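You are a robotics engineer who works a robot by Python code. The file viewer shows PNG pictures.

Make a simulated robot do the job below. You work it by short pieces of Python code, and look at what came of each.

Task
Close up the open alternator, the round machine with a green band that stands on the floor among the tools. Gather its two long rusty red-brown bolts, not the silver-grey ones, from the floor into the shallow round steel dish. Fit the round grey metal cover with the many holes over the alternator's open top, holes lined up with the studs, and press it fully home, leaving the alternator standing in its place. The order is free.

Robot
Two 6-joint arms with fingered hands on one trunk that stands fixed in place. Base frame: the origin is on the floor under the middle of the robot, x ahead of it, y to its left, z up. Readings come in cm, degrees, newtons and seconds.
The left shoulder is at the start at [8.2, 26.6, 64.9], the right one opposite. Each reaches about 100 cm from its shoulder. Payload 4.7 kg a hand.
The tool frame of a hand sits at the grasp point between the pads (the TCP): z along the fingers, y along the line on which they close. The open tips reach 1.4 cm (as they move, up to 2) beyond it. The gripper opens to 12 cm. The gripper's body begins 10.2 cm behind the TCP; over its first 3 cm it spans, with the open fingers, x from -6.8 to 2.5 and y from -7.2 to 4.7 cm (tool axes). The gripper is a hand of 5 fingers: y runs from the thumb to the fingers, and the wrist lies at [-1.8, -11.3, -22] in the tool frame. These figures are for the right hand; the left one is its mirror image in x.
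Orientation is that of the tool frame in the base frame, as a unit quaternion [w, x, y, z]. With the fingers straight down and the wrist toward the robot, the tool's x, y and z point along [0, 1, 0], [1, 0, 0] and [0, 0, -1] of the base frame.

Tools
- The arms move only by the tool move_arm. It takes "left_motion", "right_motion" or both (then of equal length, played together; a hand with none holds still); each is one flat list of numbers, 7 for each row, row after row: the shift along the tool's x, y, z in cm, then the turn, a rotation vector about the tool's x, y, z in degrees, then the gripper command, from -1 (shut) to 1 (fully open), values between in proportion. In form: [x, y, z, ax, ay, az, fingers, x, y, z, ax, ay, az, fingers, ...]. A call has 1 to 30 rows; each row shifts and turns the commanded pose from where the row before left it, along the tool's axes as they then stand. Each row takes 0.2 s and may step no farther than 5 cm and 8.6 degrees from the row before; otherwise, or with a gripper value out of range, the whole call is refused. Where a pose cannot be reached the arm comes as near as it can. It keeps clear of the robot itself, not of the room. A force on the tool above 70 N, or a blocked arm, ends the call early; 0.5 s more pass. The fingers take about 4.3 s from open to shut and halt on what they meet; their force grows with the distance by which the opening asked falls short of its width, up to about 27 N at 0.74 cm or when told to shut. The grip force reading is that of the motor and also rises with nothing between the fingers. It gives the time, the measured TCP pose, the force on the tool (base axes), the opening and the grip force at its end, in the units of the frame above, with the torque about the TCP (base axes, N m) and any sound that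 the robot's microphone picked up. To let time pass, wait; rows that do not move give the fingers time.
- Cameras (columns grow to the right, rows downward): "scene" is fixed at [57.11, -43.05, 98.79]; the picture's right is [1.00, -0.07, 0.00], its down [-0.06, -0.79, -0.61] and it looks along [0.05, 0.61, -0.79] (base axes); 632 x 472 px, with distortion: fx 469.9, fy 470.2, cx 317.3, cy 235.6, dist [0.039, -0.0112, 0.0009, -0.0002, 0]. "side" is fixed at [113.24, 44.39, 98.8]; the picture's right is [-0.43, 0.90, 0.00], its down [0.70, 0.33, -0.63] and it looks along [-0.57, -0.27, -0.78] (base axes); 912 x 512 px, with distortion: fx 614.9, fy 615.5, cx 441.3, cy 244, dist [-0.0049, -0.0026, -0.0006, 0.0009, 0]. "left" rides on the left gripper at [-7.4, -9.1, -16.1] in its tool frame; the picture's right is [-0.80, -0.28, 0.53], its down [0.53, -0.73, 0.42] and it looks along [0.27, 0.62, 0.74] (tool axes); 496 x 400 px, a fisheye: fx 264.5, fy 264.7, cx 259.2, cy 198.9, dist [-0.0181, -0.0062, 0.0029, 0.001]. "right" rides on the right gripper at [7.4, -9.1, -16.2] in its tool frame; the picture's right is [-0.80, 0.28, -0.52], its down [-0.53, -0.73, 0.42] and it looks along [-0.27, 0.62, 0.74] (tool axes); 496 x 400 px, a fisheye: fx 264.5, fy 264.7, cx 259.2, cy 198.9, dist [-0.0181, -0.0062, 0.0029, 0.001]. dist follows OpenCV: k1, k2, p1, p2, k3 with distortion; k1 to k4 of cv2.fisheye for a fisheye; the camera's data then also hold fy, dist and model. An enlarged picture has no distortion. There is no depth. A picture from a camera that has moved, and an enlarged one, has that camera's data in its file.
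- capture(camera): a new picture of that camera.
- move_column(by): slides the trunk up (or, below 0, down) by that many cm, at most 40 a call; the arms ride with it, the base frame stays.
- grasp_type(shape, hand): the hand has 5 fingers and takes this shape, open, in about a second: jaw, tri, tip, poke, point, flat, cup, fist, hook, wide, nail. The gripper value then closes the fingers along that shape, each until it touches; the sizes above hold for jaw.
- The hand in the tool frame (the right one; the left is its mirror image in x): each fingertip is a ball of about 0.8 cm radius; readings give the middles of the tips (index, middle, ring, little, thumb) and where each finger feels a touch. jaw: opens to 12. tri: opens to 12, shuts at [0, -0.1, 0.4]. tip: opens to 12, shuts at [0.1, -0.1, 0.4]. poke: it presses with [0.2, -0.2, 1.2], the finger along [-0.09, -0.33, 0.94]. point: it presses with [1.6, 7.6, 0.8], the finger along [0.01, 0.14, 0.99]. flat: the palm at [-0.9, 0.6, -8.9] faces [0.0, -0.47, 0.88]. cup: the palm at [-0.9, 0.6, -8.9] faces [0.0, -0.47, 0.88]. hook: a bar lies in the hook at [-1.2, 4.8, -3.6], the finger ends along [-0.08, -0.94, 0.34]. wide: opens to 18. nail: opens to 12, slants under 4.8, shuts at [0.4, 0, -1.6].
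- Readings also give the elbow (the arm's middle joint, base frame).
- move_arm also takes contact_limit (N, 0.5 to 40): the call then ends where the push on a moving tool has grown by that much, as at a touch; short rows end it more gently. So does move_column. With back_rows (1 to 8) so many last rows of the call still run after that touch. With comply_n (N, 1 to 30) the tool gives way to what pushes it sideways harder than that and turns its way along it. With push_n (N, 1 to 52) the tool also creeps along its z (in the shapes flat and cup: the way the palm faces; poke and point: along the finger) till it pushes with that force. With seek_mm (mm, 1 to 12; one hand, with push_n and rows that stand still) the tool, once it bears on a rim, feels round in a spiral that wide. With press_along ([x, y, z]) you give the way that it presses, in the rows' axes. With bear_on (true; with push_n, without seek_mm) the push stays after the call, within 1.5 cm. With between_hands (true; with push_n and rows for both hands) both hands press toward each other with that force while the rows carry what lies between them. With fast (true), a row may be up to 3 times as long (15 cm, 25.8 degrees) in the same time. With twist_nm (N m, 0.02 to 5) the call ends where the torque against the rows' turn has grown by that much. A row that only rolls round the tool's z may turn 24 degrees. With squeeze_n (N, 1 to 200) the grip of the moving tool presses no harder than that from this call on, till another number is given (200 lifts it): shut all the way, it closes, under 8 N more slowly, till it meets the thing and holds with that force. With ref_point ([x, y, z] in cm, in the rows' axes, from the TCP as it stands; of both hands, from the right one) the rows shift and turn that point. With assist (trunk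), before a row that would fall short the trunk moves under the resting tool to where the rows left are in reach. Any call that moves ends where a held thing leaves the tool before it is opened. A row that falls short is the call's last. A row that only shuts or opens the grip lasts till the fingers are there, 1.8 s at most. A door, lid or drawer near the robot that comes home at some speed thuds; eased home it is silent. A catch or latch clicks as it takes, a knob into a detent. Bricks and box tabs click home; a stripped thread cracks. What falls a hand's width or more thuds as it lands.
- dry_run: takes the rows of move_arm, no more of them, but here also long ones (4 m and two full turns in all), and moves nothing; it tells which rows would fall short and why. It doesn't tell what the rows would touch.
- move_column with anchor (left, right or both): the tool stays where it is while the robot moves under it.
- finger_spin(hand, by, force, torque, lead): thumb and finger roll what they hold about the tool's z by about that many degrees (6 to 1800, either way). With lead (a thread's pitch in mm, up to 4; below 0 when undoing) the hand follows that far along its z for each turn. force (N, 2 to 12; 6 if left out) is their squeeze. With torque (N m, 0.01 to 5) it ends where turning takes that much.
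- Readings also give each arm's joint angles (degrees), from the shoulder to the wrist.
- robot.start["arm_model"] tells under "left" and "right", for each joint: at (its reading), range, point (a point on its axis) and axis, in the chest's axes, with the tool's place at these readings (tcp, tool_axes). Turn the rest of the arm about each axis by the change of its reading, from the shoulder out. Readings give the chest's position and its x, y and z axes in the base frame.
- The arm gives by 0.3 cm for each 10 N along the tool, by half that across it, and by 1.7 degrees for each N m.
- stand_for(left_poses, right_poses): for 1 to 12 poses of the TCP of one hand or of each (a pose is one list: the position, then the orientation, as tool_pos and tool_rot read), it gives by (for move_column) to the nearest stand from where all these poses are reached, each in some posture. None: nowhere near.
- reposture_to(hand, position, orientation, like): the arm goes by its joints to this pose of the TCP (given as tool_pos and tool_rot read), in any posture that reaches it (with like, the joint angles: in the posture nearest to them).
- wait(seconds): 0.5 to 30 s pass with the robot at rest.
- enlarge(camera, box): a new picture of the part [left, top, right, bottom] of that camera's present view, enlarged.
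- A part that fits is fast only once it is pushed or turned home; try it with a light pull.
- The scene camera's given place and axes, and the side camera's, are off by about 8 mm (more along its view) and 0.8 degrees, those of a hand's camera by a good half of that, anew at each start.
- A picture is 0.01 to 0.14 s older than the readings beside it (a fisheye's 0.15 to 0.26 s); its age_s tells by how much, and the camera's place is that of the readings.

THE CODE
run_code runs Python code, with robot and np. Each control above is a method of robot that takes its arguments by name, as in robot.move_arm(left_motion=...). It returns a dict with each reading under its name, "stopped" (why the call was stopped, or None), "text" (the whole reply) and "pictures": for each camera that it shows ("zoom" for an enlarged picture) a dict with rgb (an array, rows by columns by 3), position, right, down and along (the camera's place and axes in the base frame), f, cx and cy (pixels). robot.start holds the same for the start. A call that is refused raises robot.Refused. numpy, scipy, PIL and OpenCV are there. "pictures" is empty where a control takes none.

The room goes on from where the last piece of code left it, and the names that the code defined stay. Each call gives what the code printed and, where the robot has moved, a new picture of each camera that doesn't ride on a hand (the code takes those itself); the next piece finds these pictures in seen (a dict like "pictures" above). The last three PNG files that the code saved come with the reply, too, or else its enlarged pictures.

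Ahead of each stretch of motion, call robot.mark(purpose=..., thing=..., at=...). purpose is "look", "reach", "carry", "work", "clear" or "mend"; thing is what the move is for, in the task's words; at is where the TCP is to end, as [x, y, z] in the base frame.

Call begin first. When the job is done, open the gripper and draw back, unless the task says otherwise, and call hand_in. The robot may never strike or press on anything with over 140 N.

Request:
begin()

```text
The code runs in /workdir/runs/start0.
t: 0.0
left_tool_pos: [58.46, 40.15, 47.15]
left_tool_rot: [0.0, 0.706, 0.708, -0.001]
left_contact_force: [0.5, 0.7, 0.3]
left_ft_torque: [-0.01, -0.03, 0.0]
left_grip_width: 11.98
left_grip_force: 0.1
left_shape: jaw
left_fingertips: [[-0.69, 6.78, 0.42], [1.28, 6.74, 0.53], [3.34, 6.87, 0.01], [5.1, 6.73, -2.14], [-0.03, -6.94, 0.35]]
left_joint angles: [33.9, 53.6, 0.0, 124.6, 53.3, -107.4, 36.7]
left_elbow: [29.8, 58.69, 47.07]
right_tool_pos: [68.65, -16.93, 39.91]
right_tool_rot: [0.0, 0.707, 0.707, -0.001]
right_contact_force: [1.0, -0.6, 1.0]
right_ft_torque: [0.02, 0.0, -0.03]
right_grip_width: 11.97
right_grip_force: 0.0
right_shape: jaw
right_fingertips: [[0.74, 6.78, 0.46], [-1.21, 6.78, 0.44], [-3.29, 6.94, -0.05], [-5.12, 6.76, -2.22], [0.01, -6.88, 0.24]]
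right_joint angles: [43.3, 3.5, 0.0, 109.8, 0.0, -114.5, 11.7]
right_elbow: [39.55, -25.16, 35.5]
trunk travel left (down, up): [-12.2, 81.8]
chest position: [0.35, 0.15, 64.51]
chest axes: [[1.0, 0.0004, -0.0042], [-0.0004, 1.0, -0.0014], [0.0042, 0.0014, 1.0]]
at 0 s; pictures: scene, side
```

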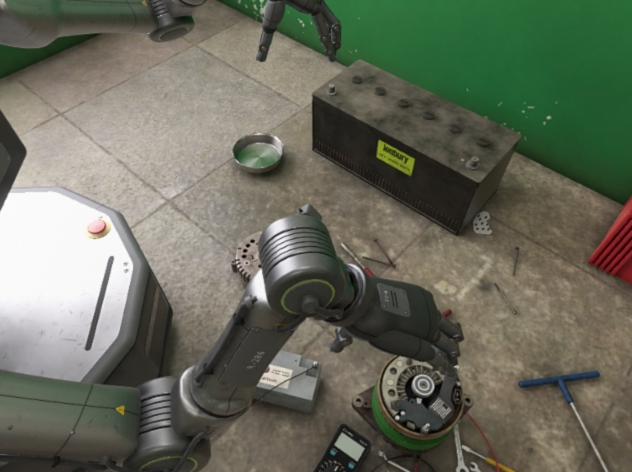

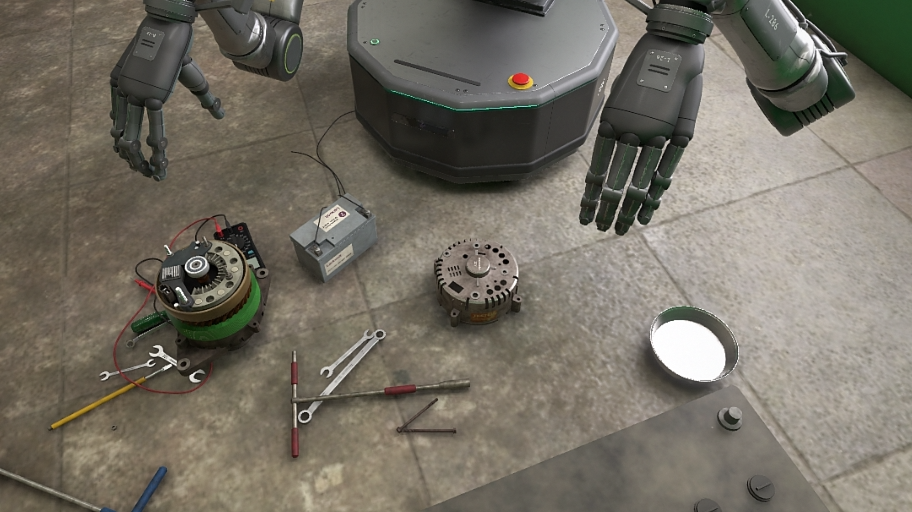

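```python
import numpy as np, cv2, json
from PIL import Image
print(robot.start.keys())
print(robot.start["arm_model"])
def sv(p,n):
    Image.fromarray(np.asarray(p['rgb']).astype(np.uint8)).save(n)
def info(p):
    return {k:v for k,v in p.items() if k!='rgb'}
for k,p in robot.start['pictures'].items(): print(k,info(p))
Z={}
for n,b in dict(alt=[130,210,290,380],cov=[420,225,535,335],bolts=[380,370,490,450]).items():
    r=robot.enlarge(camera='side',box=b); Z[n]=r['pictures']['zoom']; sv(Z[n],n+'.png'); print(info(Z[n]), Z[n]['rgb'].shape)
```

```text
dict_keys(['stopped', 'text', 't', 'left_tool_pos', 'left_tool_rot', 'left_contact_force', 'left_ft_torque', 'left_grip_width', 'left_grip_force', 'left_shape', 'left_fingertips', 'left_joint angles', 'left_elbow', 'right_tool_pos', 'right_tool_rot', 'right_contact_force', 'right_ft_torque', 'right_grip_width', 'right_grip_force', 'right_shape', 'right_fingertips', 'right_joint angles', 'right_elbow', 'trunk travel left (down, up)', 'chest position', 'chest axes', 'pictures', 'arm_model'])
{'left': {'at': [33.85, 53.62, 0.0, 124.63, 53.26, -107.44, 36.72], 'range': [[-66.0, 170.0], [-23.0, 147.0], [0.0, 0.0], [2.0, 144.0], [-164.0, 164.0], [-115.0, 115.0], [-172.0, 172.0]], 'point': [[6.73, 19.04, 0.09], [7.97, 26.48, 0.47], [13.74, 36.28, -5.42], [29.87, 58.63, -17.43], [37.04, 54.4, -10.35], [46.47, 41.74, 5.21], [49.82, 41.75, 0.84]], 'axis': [[0.0013, -0.9549, -0.2969], [0.8282, -0.1654, 0.5355], [0.0, 0.0, 0.0], [0.3338, -0.6219, -0.7084], [-0.4257, 0.5711, -0.7019], [-0.4742, -0.8014, -0.3644], [-0.6077, -0.0015, 0.7942]], 'slides': [False, False, False, False, False, False, False], 'tcp': [57.98, 39.99, -16.74], 'tool_axes': [[-0.0007, 1.0, 0.0014], [1.0, 0.0007, 0.0074], [0.0074, 0.0014, -1.0]]}, 'right': {'at':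 [43.33, 3.49, 0.0, 109.78, -0.03, -114.51, 11.74], 'range': [[-66.0, 170.0], [-23.0, 147.0], [0.0, 0.0], [2.0, 144.0], [-164.0, 164.0], [-115.0, 115.0], [-172.0, 172.0]], 'point': [[6.73, -19.22, 0.03], [8.26, -26.59, 0.61], [16.84, -26.36, -8.9], [39.2, -25.15, -28.95], [46.79, -22.96, -21.4], [56.88, -18.88, -2.08], [60.22, -18.88, -6.45]], 'axis': [[-0.0012, -0.9558, 0.2942], [-0.7246, -0.2019, -0.6589], [0.0, 0.0, 0.0], [0.162, -0.9792, 0.1218], [0.4552, 0.1837, 0.8712], [0.1615, -0.9793, 0.1221], [0.6079, 0.0013, -0.794]], 'slides': [False, False, False, False, False, False, False], 'tcp': [68.39, -17.07, -24.02], 'tool_axes': [[0.0, 1.0, 0.0016], [1.0, 0.0, 0.0076], [0.0076, 0.0016, -1.0]]}}
scene {'position': array([ 57.11, -43.05,  98.79]), 'right': array([ 0.9973, -0.0738,  0.    ]), 'down': array([-0.0583, -0.7874, -0.6137]), 'along': array([ 0.0453,  0.6121, -0.7895]), 'f': 469.9, 'cx': 317.3, 'cy': 235.6, 'fy': 470.2, 'dist': array([ 0.039 , -0.0112,  0.0009, -0.0002,  0.    ]), 'model': 'radial', 'age_s': 0.021}
right {'position': array([59.51, -9.49, 56.16]), 'right': array([ 0.2786, -0.8024,  0.5276]), 'down': array([-0.7337, -0.5324, -0.4222]), 'along': array([ 0.6197, -0.2695, -0.7371]), 'f': 264.5, 'cx': 259.2, 'cy': 198.9, 'fy': 264.7, 'dist': array([-0.0181, -0.0062,  0.0029,  0.001 ]), 'model': 'fisheye', 'age_s': 0.207}
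left {'position': array([49.31, 32.79, 63.5 ]), 'right': array([-0.2779, -0.8063, -0.5222]), 'down': array([-0.7335,  0.529 , -0.4266]), 'along': array([ 0.6202,  0.2644, -0.7385]), 'f': 264.5, 'cx': 259.2, 'cy': 198.9, 'fy': 264.7, 'dist': array([-0.0181, -0.0062,  0.0029,  0.001 ]), 'model': 'fisheye', 'age_s': 0.208}
side {'position': array([113.24,  44.39,  98.8 ]), 'right': array([-0.4269,  0.9043,  0.    ]), 'down': array([ 0.7045,  0.3326, -0.6269]), 'along': array([-0.5669, -0.2676, -0.7791]), 'f': 614.9, 'cx': 441.3, 'cy': 244.0, 'fy': 615.5, 'dist': array([-0.0049, -0.0026, -0.0006,  0.0009,  0.    ]), 'model': 'radial', 'age_s': 0.023}
{'position': array([113.24,  44.39,  98.8 ]), 'right': array([-0.4269,  0.9043,  0.    ]), 'down': array([ 0.7045,  0.3326, -0.6269]), 'along': array([-0.5669, -0.2676, -0.7791]), 'f': 1854.4, 'cx': 1155.2, 'cy': 102.3, 'age_s': 0.023} (514, 912, 3)
{'position': array([113.24,  44.39,  98.8 ]), 'right': array([-0.4269,  0.9043,  0.    ]), 'down': array([ 0.7045,  0.3326, -0.6269]), 'along': array([-0.5669, -0.2676, -0.7791]), 'f': 2873.5, 'cx': 286.7, 'cy': 88.8, 'age_s': 0.023} (514, 912, 3)
{'position': array([113.24,  44.39,  98.8 ]), 'right': array([-0.4269,  0.9043,  0.    ]), 'down': array([ 0.7045,  0.3326, -0.6269]), 'along': array([-0.5669, -0.2676, -0.7791]), 'f': 3939.4, 'cx': 496.8, 'cy': -806.8, 'age_s': 0.023} (514, 912, 3)
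at 0 s; pictures: alt.png, cov.png, bolts.png
```

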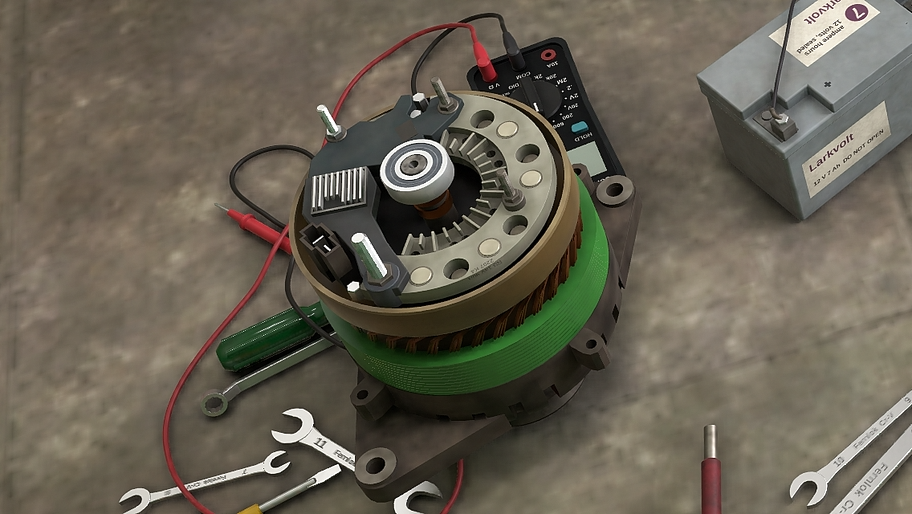

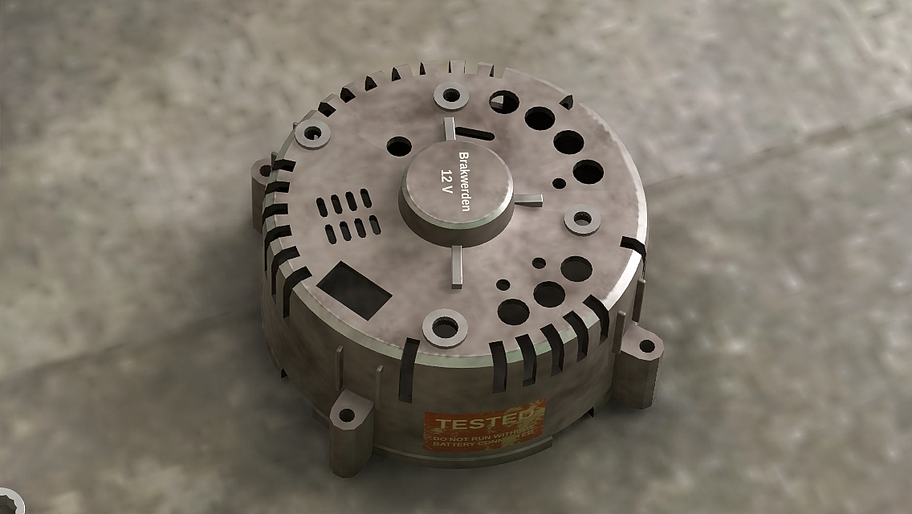

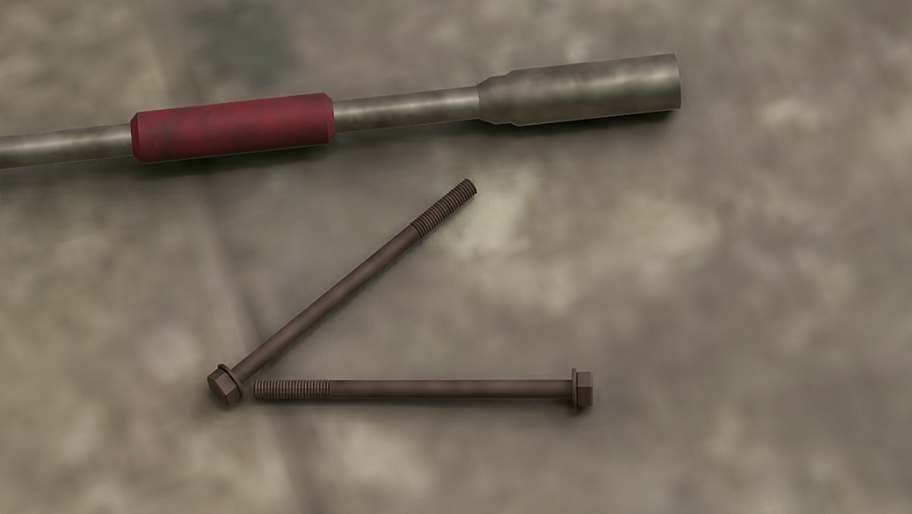

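```python
for n,b in dict(s_alt=[350,340,480,465],s_grey=[460,200,560,330],s_bolts=[330,225,410,290]).items():
    r=robot.enlarge(camera='scene',box=b); Z[n]=r['pictures']['zoom']; sv(Z[n],n+'.png'); print(info(Z[n]), Z[n]['rgb'].shape)
```

```text
{'position': array([ 57.11, -43.05,  98.79]), 'right': array([ 0.9973, -0.0738,  0.    ]), 'down': array([-0.0583, -0.7874, -0.6137]), 'along': array([ 0.0453,  0.6121, -0.7895]), 'f': 1799.1, 'cx': -55.7, 'cy': -396.6, 'age_s': 0.021} (472, 632, 3)
{'position': array([ 57.11, -43.05,  98.79]), 'right': array([ 0.9973, -0.0738,  0.    ]), 'down': array([-0.0583, -0.7874, -0.6137]), 'along': array([ 0.0453,  0.6121, -0.7895]), 'f': 1716.9, 'cx': -382.8, 'cy': 129.6, 'age_s': 0.021} (472, 632, 3)
{'position': array([ 57.11, -43.05,  98.79]), 'right': array([ 0.9973, -0.0738,  0.    ]), 'down': array([-0.0583, -0.7874, -0.6137]), 'along': array([ 0.0453,  0.6121, -0.7895]), 'f': 3416.8, 'cx': -66.7, 'cy': 77.1, 'age_s': 0.021} (472, 632, 3)
at 0 s; pictures: s_alt.png, s_grey.png, s_bolts.png
```

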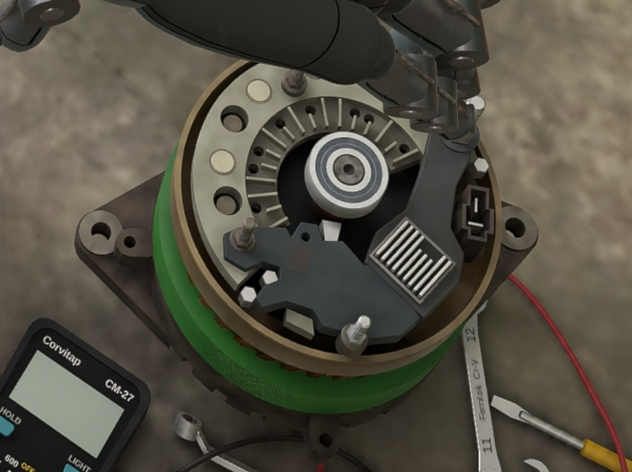

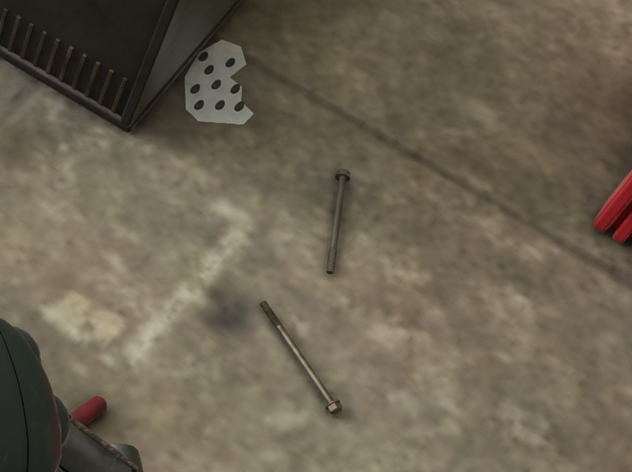

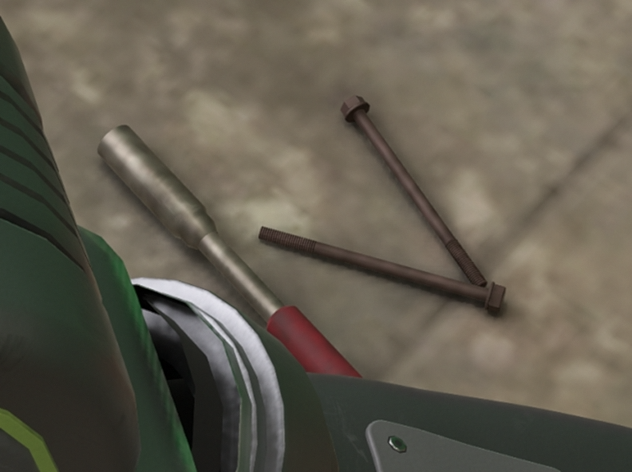

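```python
for c in ['left','right']:
    Z[c+'0']=robot.capture(camera=c)['pictures'][c]
    im=Image.fromarray(Z[c+'0']['rgb']); im.resize((im.width*2,im.height*2),Image.LANCZOS).save(c+'0.png')
```

```text
at 0 s; pictures: left0.png, right0.png
```

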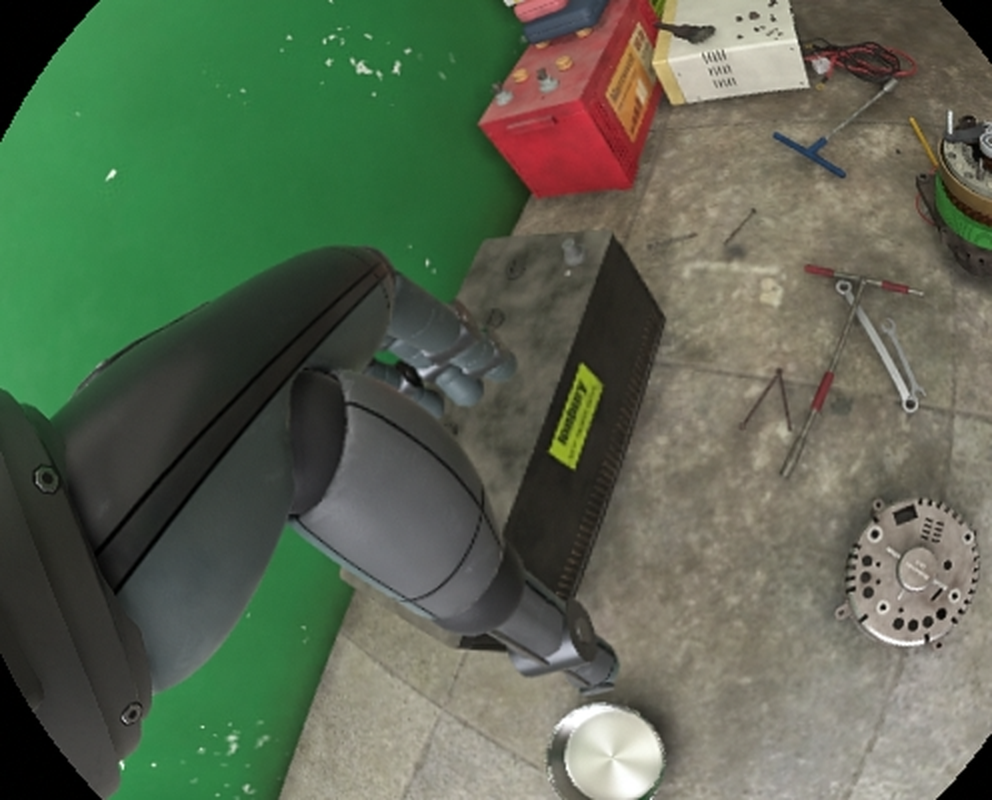

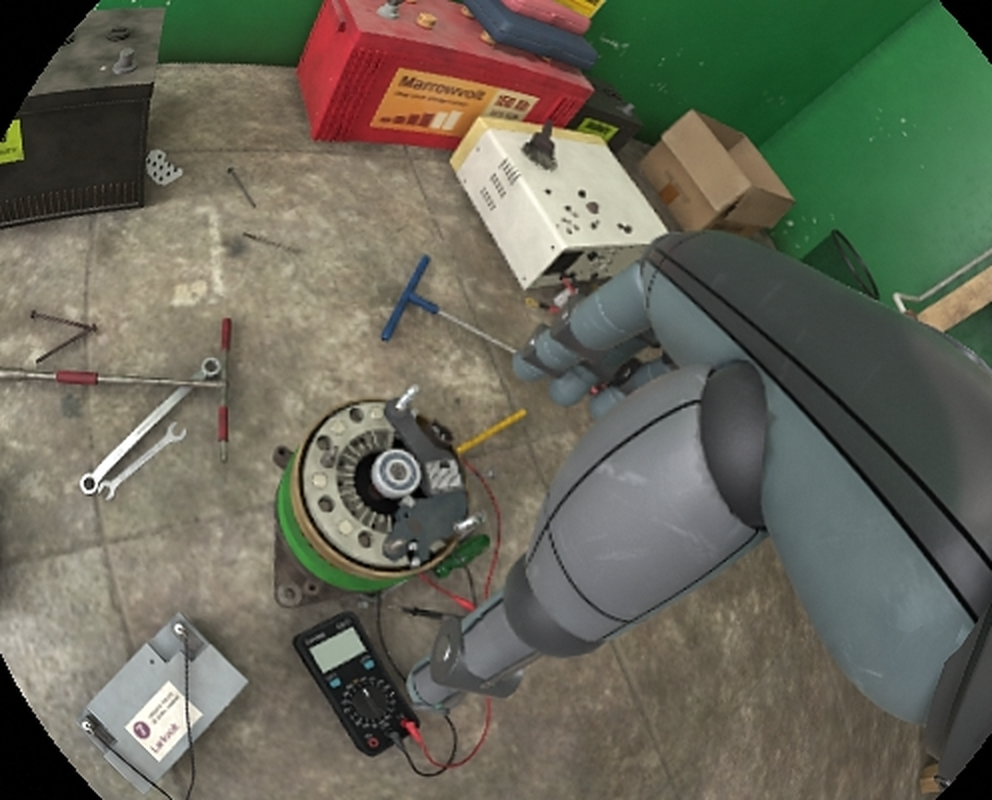

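```python
def enl(n,cam,b,save=True):
    r=robot.enlarge(camera=cam,box=[int(round(x)) for x in b]); Z[n]=r['pictures']['zoom']; Z[n]['cam']=cam
    if save: sv(Z[n],n+'.png')
    return Z[n]
def sv2(n,s=2):
    im=Image.fromarray(Z[n]['rgb']); im.resize((im.width*s,im.height*s),Image.LANCZOS).save(n+'.png')
enl('r_alt','right',[125,185,265,310]);sv2('r_alt')
enl('l_cov','left',[405,240,496,330]);sv2('l_cov')
enl('l_bolts','left',[355,125,475,245]);sv2('l_bolts')
for n in ['r_alt','l_cov','l_bolts']: print(info(Z[n]),Z[n]['rgb'].shape)
```

```text
{'position': array([59.51, -9.49, 56.16]), 'right': array([ 0.2786, -0.8024,  0.5276]), 'down': array([-0.7337, -0.5324, -0.4222]), 'along': array([ 0.6197, -0.2695, -0.7371]), 'f': 791.3, 'cx': 477.1, 'cy': 73.3, 'age_s': 0.207, 'cam': 'right'} (496, 496, 3)
{'position': array([49.31, 32.79, 63.5 ]), 'right': array([-0.2779, -0.8063, -0.5222]), 'down': array([-0.7335,  0.529 , -0.4266]), 'along': array([ 0.6202,  0.2644, -0.7385]), 'f': 559.6, 'cx': -350.4, 'cy': -35.7, 'age_s': 0.208, 'cam': 'left'} (496, 496, 3)
{'position': array([49.31, 32.79, 63.5 ]), 'right': array([-0.2779, -0.8063, -0.5222]), 'down': array([-0.7335,  0.529 , -0.4266]), 'along': array([ 0.6202,  0.2644, -0.7385]), 'f': 656.4, 'cx': -249.8, 'cy': 298.0, 'age_s': 0.208, 'cam': 'left'} (496, 496, 3)
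at 0 s; pictures: r_alt.png, l_cov.png, l_bolts.png
```

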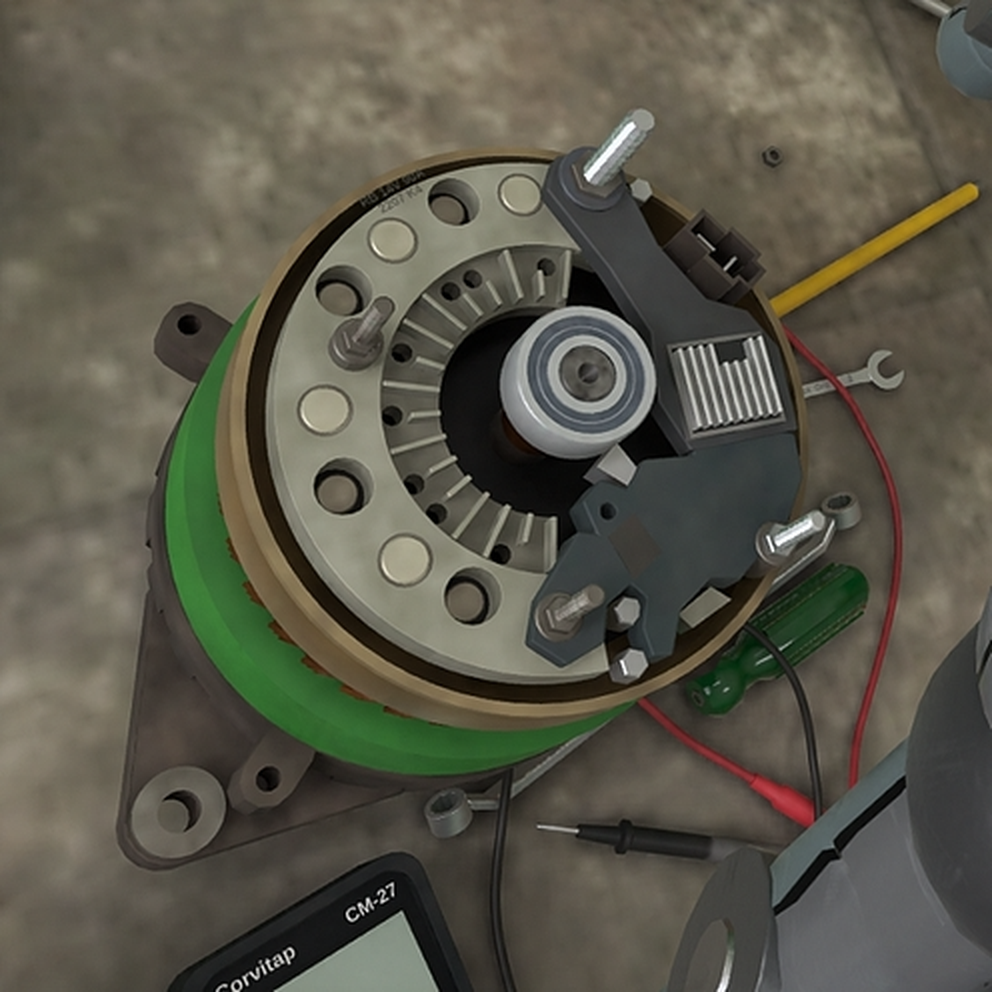

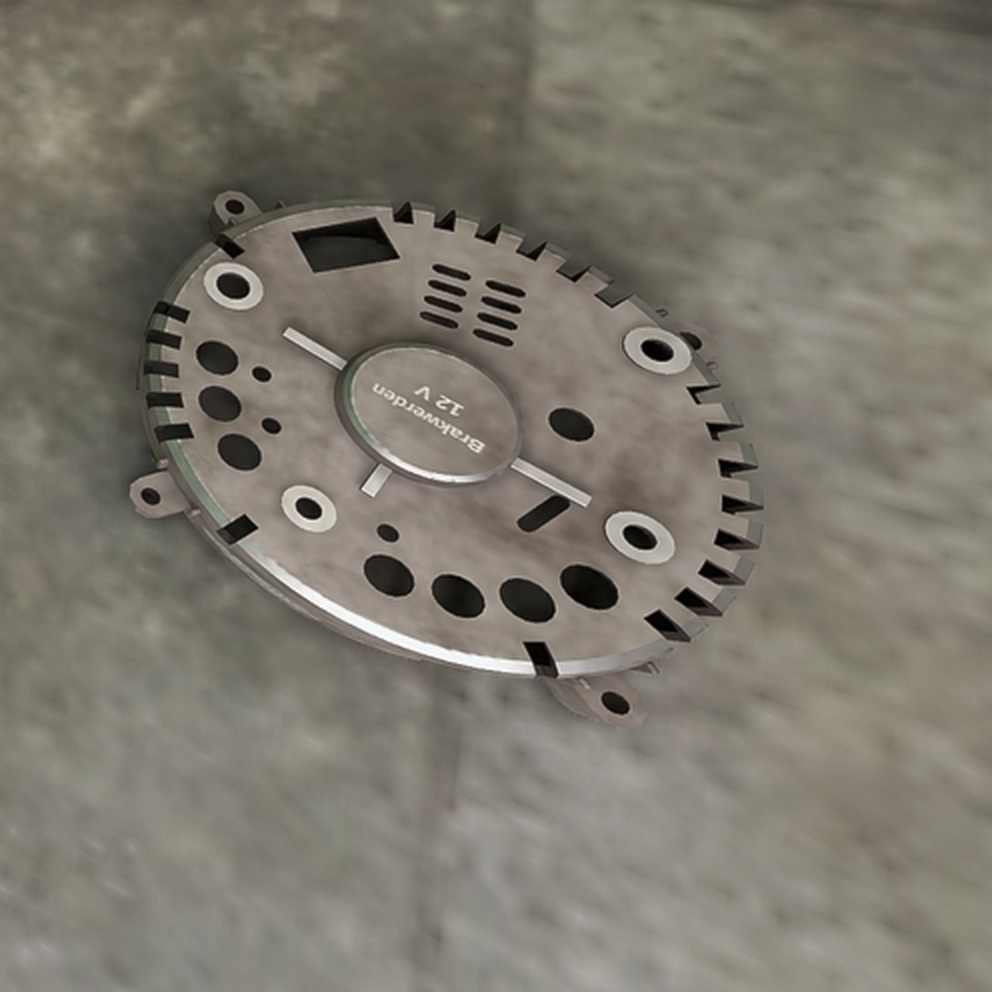

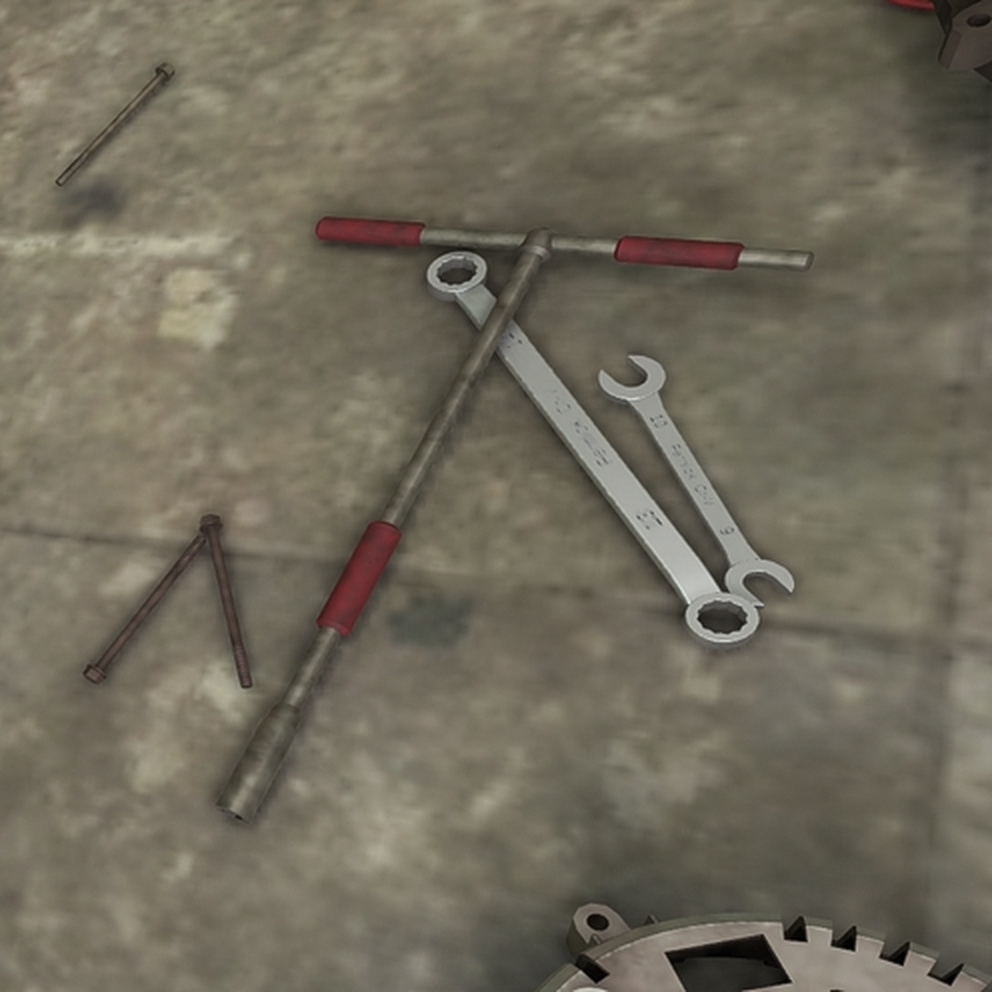

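```python
enl('r_bolts','right',[5,140,125,260]);sv2('r_bolts')
enl('d_tw','side',[270,320,490,465])
enl('d_dish','side',[630,295,790,440])
```

```text
at 0 s; pictures: r_bolts.png, d_tw.png, d_dish.png
```

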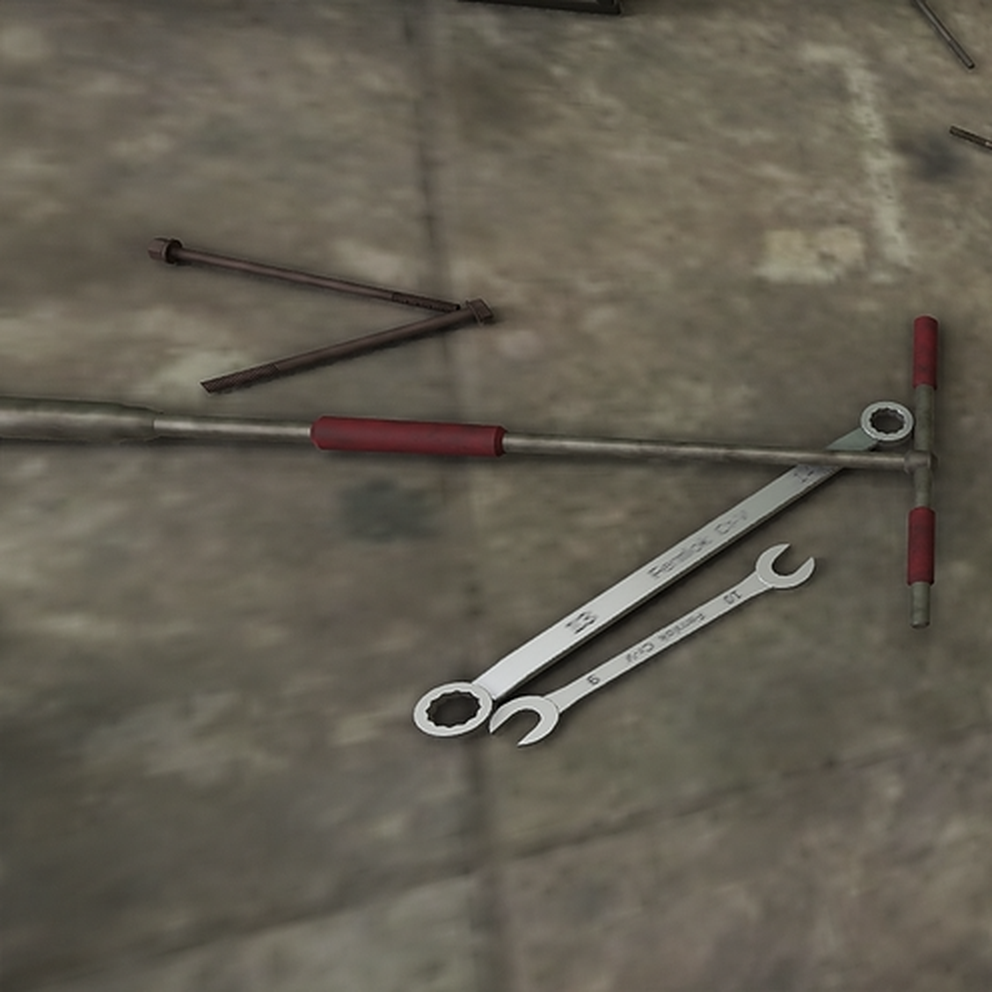

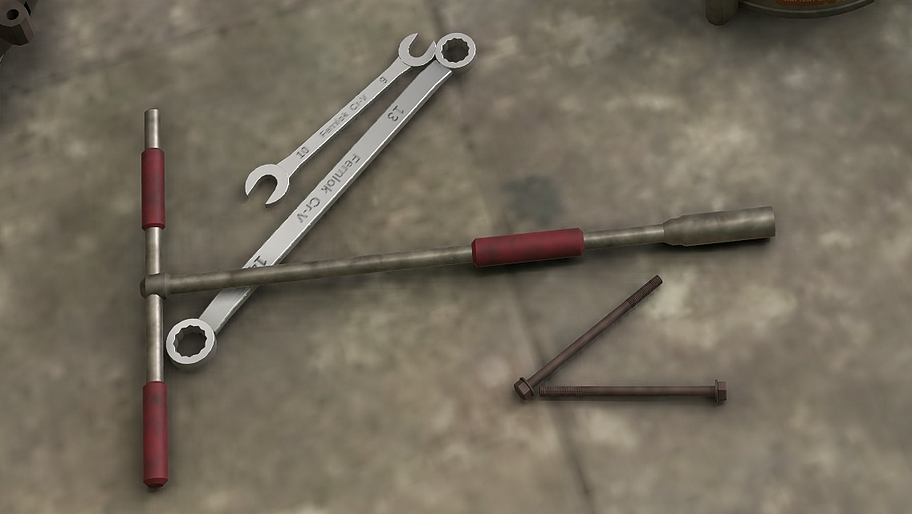

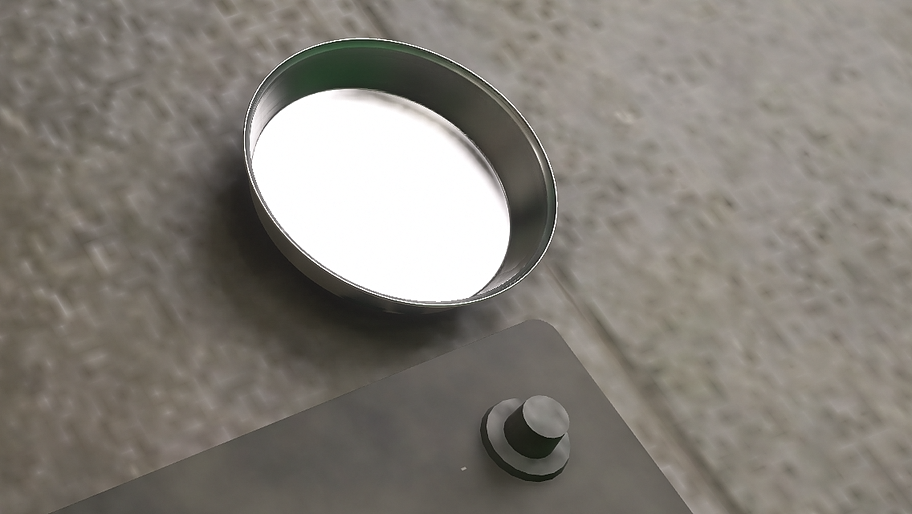

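```python
enl('s_dish','scene',[220,70,380,190]);sv2('s_dish')
enl('s_cov','scene',[215,220,295,290]);sv2('s_cov')
enl('l_dish','left',[260,325,345,400]);sv2('l_dish')
```

```text
at 0 s; pictures: s_dish.png, s_cov.png, l_dish.png
```

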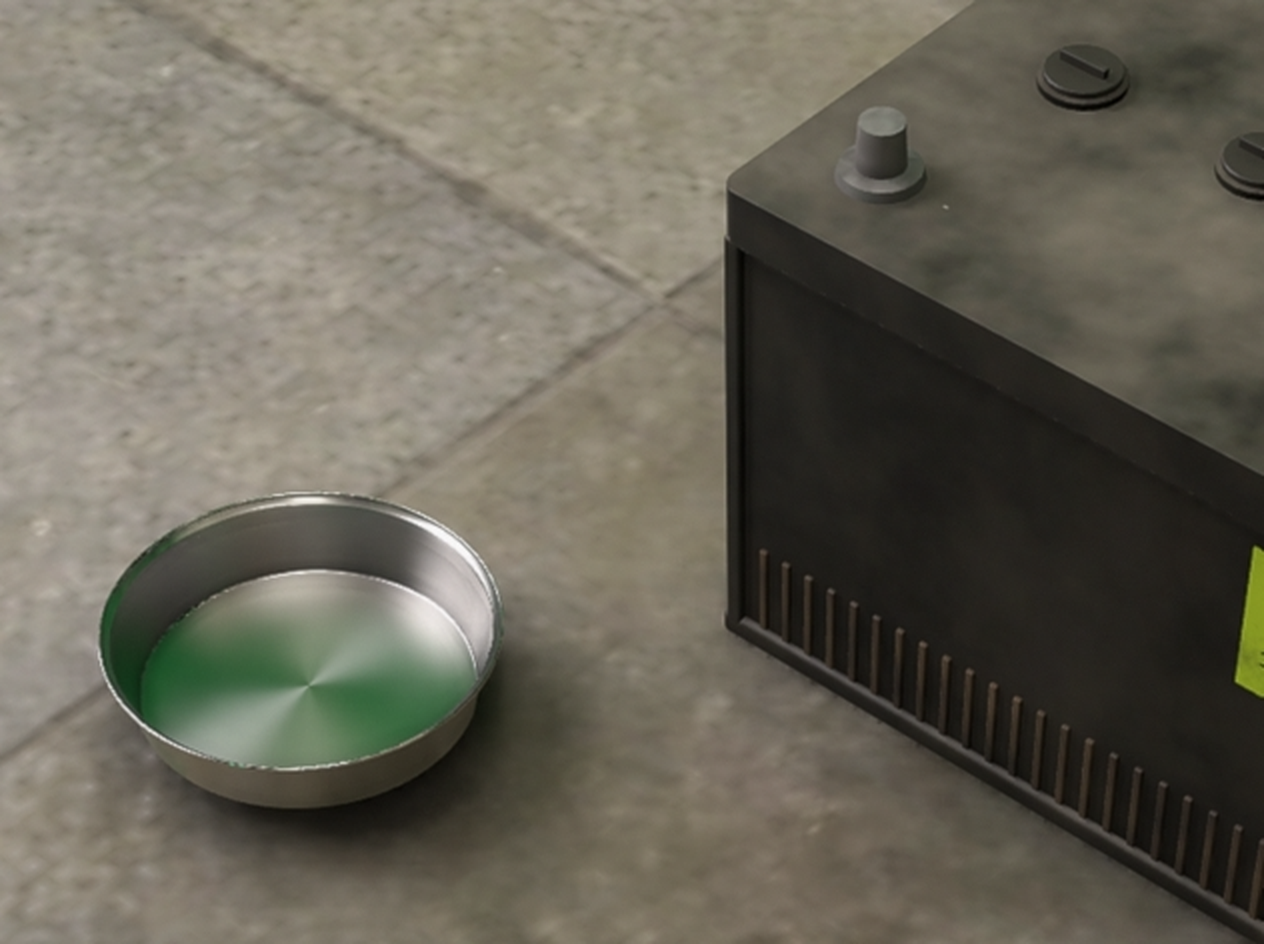

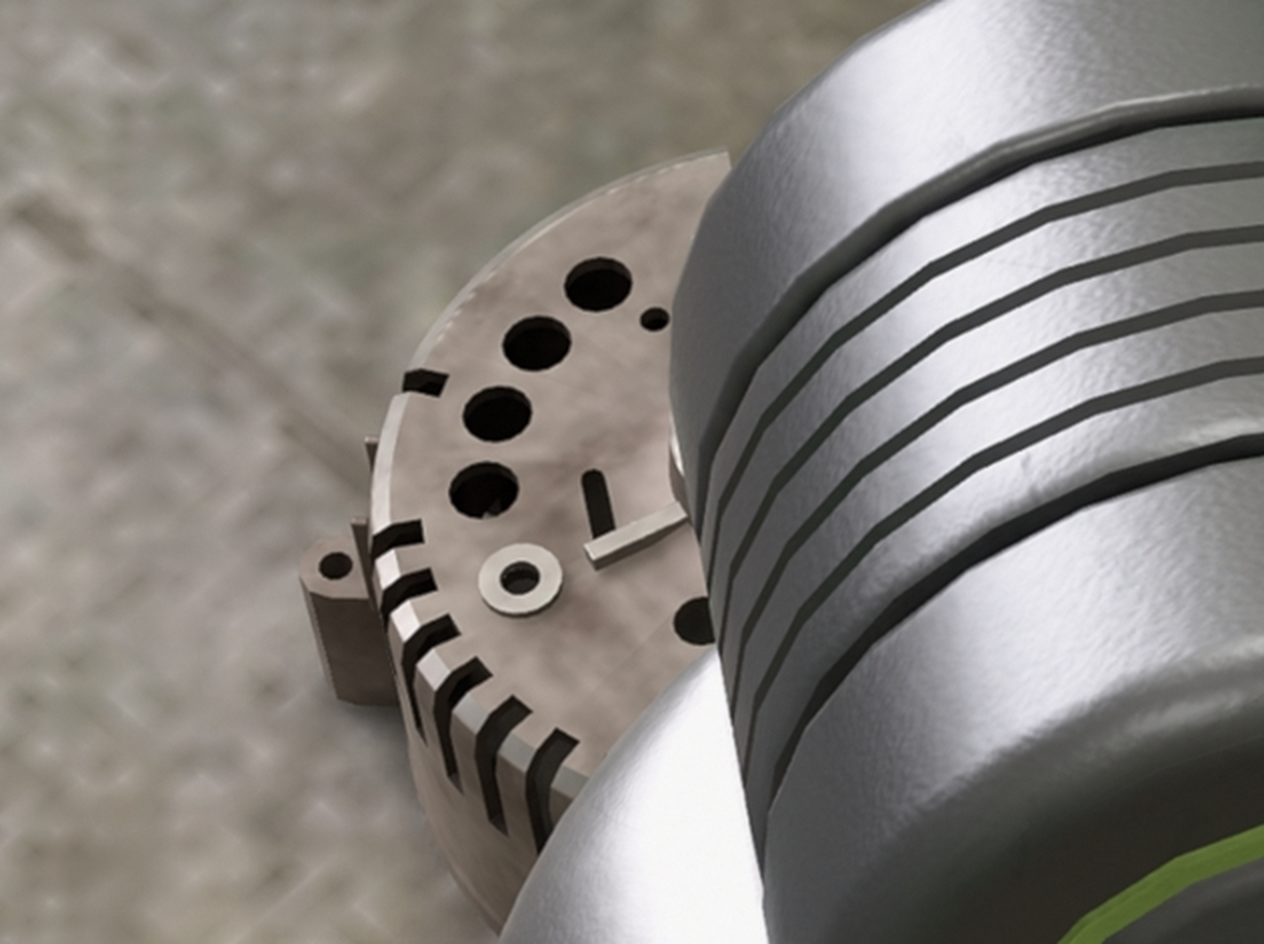

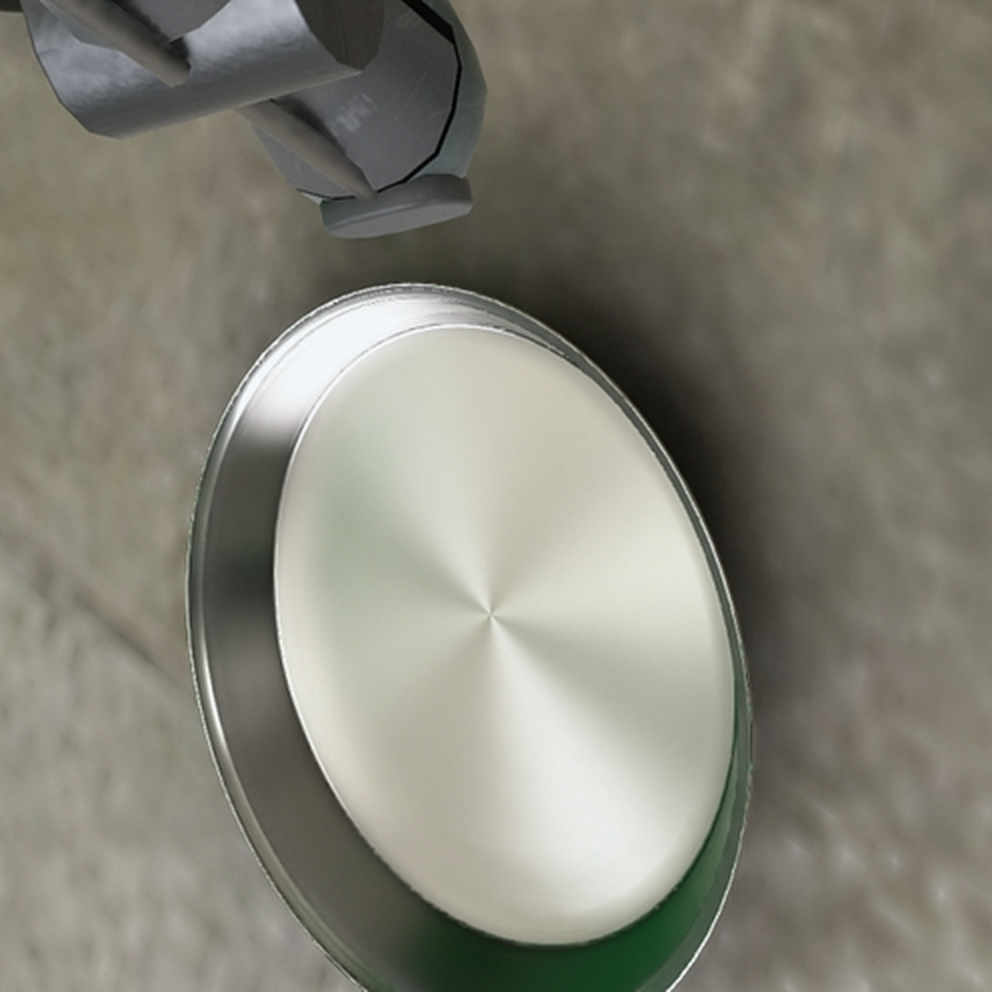

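```python
from scipy.spatial.transform import Rotation as Rot
from scipy.optimize import least_squares
for n in ['alt','cov','bolts']: Z[n]['cam']='side'
for n in ['s_alt','s_grey','s_bolts']: Z[n]['cam']='scene'
OBS=[]
def ob(pic,scale,**k):
    for n,(u,v) in k.items(): OBS.append((n,pic,(u+.5)/scale-.5,(v+.5)/scale-.5))
ob('alt',1,shaft=(413.5,164),sA=(359,238),sB=(322,108),sC=(436,81),sD=(502,174),e2=(592,344),E1=(615,189),E2=(376,465),d1=(507,129),d2=(531,178),d3=(489,247),d4=(421,275))
ob('s_alt',1,shaft=(348,169),sA=(477,103),sB=(364,321),sC=(249,222),e1=(130,242),E1=(99,233),E2=(514,227),d1=(223,161),d2=(259,90))
ob('r_alt',2,shaft=(588,373),sA=(641,120),sB=(817,520),sC=(594,594),sD=(384,304),e1=(267,779),e2=(187,324),E1=(178,812),d1=(405,559),d2=(324,409),d3=(392,240),d4=(520,194))
ob('cov',1,wA=(445,327),wB=(312,133),wC=(451,95),wD=(582,218),h1=(504,102),h2=(540,118),h3=(569,142),h4=(588,172),c1=(347,415),c2=(647,346),h5=(399,146),h6=(576,269),h7=(549,294),h8=(513,312))
ob('l_cov',2,wA=(233,285),wB=(657,350),wC=(640,537),wD=(309,509),h1=(589,587),h2=(527,600),h3=(458,596),h4=(388,575),c1=(234,206),c2=(150,496),c3=(615,703),h5=(571,424),h6=(239,451),h7=(220,403),h8=(217,357))
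ob('s_cov',2,wC=(520,578),h1=(483,490),h2=(497,413),h3=(537,343),h4=(598,284),c3=(336,566))
ob('bolts',1,b1h=(584,389),b1t=(256,390),b2h=(224,386),b2t=(470,186))
ob('s_bolts',1,b1h=(354,109),b1t=(482,283),b2h=(496,298),b2t=(261,234))
ob('l_bolts',2,b1h=(94,673),b2h=(210,523),b2t=(247,686),ring1=(722,617),ring2=(457,270),g1h=(165,71),g1t=(59,183))
ob('r_bolts',2,b1h=(163,250),b1t=(457,307),b2h=(482,312),b2t=(205,387),ring1=(453,709),ring2=(886,419),g1t=(952,131),g2t=(971,66))
ob('d_tw',1,ring1=(455,49),ring2=(190,341))
ob('s_grey',1,g1h=(334,407),g1t=(263,303),g2t=(330,272))
ob('s_dish',2,dish=(309,686),post=(882,121),speck=(945,207))
ob('l_dish',2,dish=(491,614))
ob('d_dish',1,post=(545,416),speck=(464,468))
CAMS=['scene','side','left','right']
COR={c:np.zeros(6) for c in CAMS}
def camRT(p,cor=None):
    if cor is None: cor=COR[p['cam']]
    R=np.array([p['right'],p['down'],p['along']]).T
    U,_,Vt=np.linalg.svd(R); R=U@Vt
    return R@Rot.from_rotvec(np.radians(cor[3:])).as_matrix(), np.array(p['position'])+R@cor[:3]
def proj(p,X,cor=None):
    if isinstance(p,str): p=Z[p]
    R,T=camRT(p,cor); x=(np.asarray(X,float)-T)@R
    return np.stack([p['f']*x[...,0]/x[...,2]+p['cx'],p['f']*x[...,1]/x[...,2]+p['cy']],-1)
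def ray(p,u,v):
    if isinstance(p,str): p=Z[p]
    R,T=camRT(p); d=R@np.array([(u-p['cx'])/p['f'],(v-p['cy'])/p['f'],1]); return T,d/np.linalg.norm(d)
def onz(p,u,v,z,s=1):
    T,d=ray(p,(u+.5)/s-.5,(v+.5)/s-.5); return T+d*(z-T[2])/d[2]
def tri(L):
    A=np.zeros((3,3));b=np.zeros(3)
    for p,u,v in L:
        T,d=ray(p,u,v);M=np.eye(3)-np.outer(d,d);A+=M;b+=M@T
    return np.linalg.solve(A,b)
ZP=dict(b1h=(.55,.1),b2h=(.55,.1),b1t=(.28,.1),b2t=(.28,.1),g1h=(.55,.1),g1t=(.28,.1),g2t=(.28,.1),dish=(.15,.15))
def bundle(verbose=True):
    global P
    names=sorted({o[0] for o in OBS if sum(q[0]==o[0] for q in OBS)>1})
    X0=np.array([tri([o[1:] for o in OBS if o[0]==n]) for n in names])
    obs=[o for o in OBS if o[0] in names]
    sig={'scene':[.45,.45,.8,.5,.5,.5],'side':[.45,.45,.8,.5,.5,.5],'left':[.27,.27,.4,.28,.28,.28],'right':[.27,.27,.4,.28,.28,.28]}
    pics=sorted({o[1] for o in obs})
    idx={p:[i for i,o in enumerate(obs) if o[1]==p] for p in pics}
    pid=np.array([names.index(o[0]) for o in obs]); uv=np.array([o[2:] for o in obs])
    def f(x):
        C={c:x[6*i:6*i+6] for i,c in enumerate(CAMS)};X=x[24:].reshape(-1,3)
        r=np.zeros((len(obs),2))
        for p in pics: r[idx[p]]=proj(Z[p],X[pid[idx[p]]],C[Z[p]['cam']])-uv[idx[p]]
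        return np.concatenate([r.ravel()/0.8]+[C[c]/sig[c] for c in CAMS]+[[(X[names.index(n)][2]-z)/s for n,(z,s) in ZP.items() if n in names]])
    s=least_squares(f,np.concatenate([COR[c] for c in CAMS]+[X0.ravel()]),loss='soft_l1',f_scale=2)
    for i,c in enumerate(CAMS): COR[c]=s.x[6*i:6*i+6]
    P=dict(zip(names,s.x[24:].reshape(-1,3)))
    r=f(s.x)[:2*len(obs)].reshape(-1,2)*.8
    if verbose:
        print({c:COR[c].round(2) for c in CAMS}); print('rms',r.std())
        for o,e in zip(obs,r):
            if np.linalg.norm(e)>1.5: print(o[:2],e.round(1))
        for n in names: print(n,P[n].round(2))
np.set_printoptions(suppress=True,precision=3,linewidth=160)
bundle()
```

```text
{'scene': array([ 0.38, -0.6 ,  0.09, -1.06, -0.44, -1.03]), 'side': array([ 0.05, -0.02,  0.31, -0.17, -0.29,  0.46]), 'left': array([-0.1 ,  0.33, -0.01, -0.18,  0.04,  0.47]), 'right': array([0.26, 0.22, 0.87, 0.15, 0.31, 0.3 ])}
rms 0.3218387925356708
E1 [ 67.35 -14.17   7.66]
E2 [ 88.23 -15.03   7.76]
b1h [77.01 28.95  0.46]
b1t [80.51 21.32  0.34]
b2h [80.84 20.56  0.54]
b2t [73.11 23.88  0.22]
c1 [58.36 20.38  3.68]
c2 [50.44 29.79  3.59]
c3 [40.99 21.86  3.55]
d1 [ 72.06 -14.74  18.82]
d2 [ 74.22 -11.5   18.81]
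d3 [ 78.76 -10.76  18.79]
d4 [ 81.67 -12.83  18.85]
dish [46.31 61.12  0.39]
e1 [ 68.5  -15.44  10.03]
e2 [77.9 -7.5 10.1]
g1h [106.67   6.48   0.58]
g1t [104.42  14.5    0.28]
g2t [109.67  16.7    0.28]
h1 [44.11 20.89  7.16]
h2 [44.29 22.52  7.17]
h3 [44.93 24.03  7.15]
h4 [45.99 25.28  7.14]
h5 [48.   17.94  7.21]
h6 [50.61 26.58  7.18]
h7 [52.15 26.07  7.19]
h8 [53.5  25.13  7.19]
post [67.61 64.34 22.46]
ring1 [66.39  9.1   0.91]
ring2 [85.49  5.36  0.98]
sA [ 82.83 -14.16  22.9 ]
sB [ 76.44 -22.67  21.53]
sC [ 72.33 -18.36  21.47]
sD [ 75.93 -11.26  21.42]
shaft [ 77.12 -16.14  21.01]
speck [69.67 62.51 20.29]
wA [55.38 23.09  7.44]
wB [48.98 14.57  7.4 ]
wC [44.85 18.86  7.39]
wD [48.37 25.94  7.37]
at 0 s; pictures: none, as the robot has not moved
```

```python
def fit2d(A,B):
    A=np.array(A)[:,:2];B=np.array(B)[:,:2];a=A.mean(0);b=B.mean(0)
    H=(A-a).T@(B-b);th=np.arctan2(H[0,1]-H[1,0],H[0,0]+H[1,1]);R=np.array([[np.cos(th),-np.sin(th)],[np.sin(th),np.cos(th)]])
    return np.degrees(th),R,b-R@a,(A@R.T+b-R@a-B)
th,R2,t2,res=fit2d([P['w'+k] for k in 'ABCD'],[P['s'+k] for k in 'ABCD']);print(th,res)
cc=R2.T@(P['shaft'][:2]-t2);print('cover centre',cc)
for k in ['c1','c2','c3','wA','wB','wC','wD']: d=P[k][:2]-cc;print(k,np.hypot(*d),np.degrees(np.arctan2(d[1],d[0])))
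for k in ['e1','e2','E1','E2','sA','sB','sC','sD']: d=P[k][:2]-P['shaft'][:2];print(k,np.hypot(*d),np.degrees(np.arctan2(d[1],d[0])))
def circ(c,r,z,n=120):
    a=np.linspace(0,2*np.pi,n);return np.stack([c[0]+r*np.cos(a),c[1]+r*np.sin(a),z+0*a],1)
def overlay(n,curves,s=2,out=None):
    im=cv2.resize(np.ascontiguousarray(Z[n]['rgb']),None,fx=s,fy=s,interpolation=cv2.INTER_CUBIC)
    cols=[(255,0,0),(0,255,0),(0,128,255),(255,255,0),(255,0,255),(0,255,255)]
    for i,c in enumerate(curves):
        for u,v in (proj(n,c)+.5)*s-.5:
            if abs(u)<5000 and abs(v)<5000: cv2.circle(im,(int(round(u*16)),int(round(v*16))),16 if len(c)>20 else 40,cols[i%6],-1,cv2.LINE_AA,4)
    Image.fromarray(im).save((out or n+'_o')+'.png')
overlay('cov',[circ(cc,7.2,0),circ(cc,7.2,6.8),circ(cc,1.9,8.4),circ(cc,2.2,7.2)],s=1.5)
ac=P['shaft'][:2]
overlay('alt',[circ(ac,6.9,18.8),circ(ac,7.2,15),circ(ac,7.2,11)],s=1.5)
overlay('s_dish',[circ(P['dish'],6.3,.3),circ(P['dish'],7.5,4)])
```

```text
-0.2985146326354971 [[ 0.05  -0.01 ]
 [ 0.002  0.013]
 [-0.008  0.016]
 [-0.045 -0.019]]
cover centre [49.629 21.086]
c1 8.756377841918816 -4.642105830678566
c2 8.737281235865662 84.69442733760587
c3 8.676078767896804 174.85632172599907
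wA 6.088954987967025 19.21499916369066
wB 6.551638175503918 -95.64571807712251
wC 5.277021029396189 -155.02303250553427
wD 5.015578372074789 104.57708474757557
e1 8.646055894392626 175.32134357750192
e2 8.682442930593046 84.85262680776711
E1 9.971326303106464 168.56026920198153
E2 11.167653234078141 5.720454372183429
sA 6.044362332475894 19.158046295051754
sB 6.564587727140032 -95.95329107221437
sC 5.276323375390686 -155.1302512314784
sD 5.023007122250931 103.72972180655137
at 0 s; pictures: cov_o.png, alt_o.png, s_dish_o.png
```

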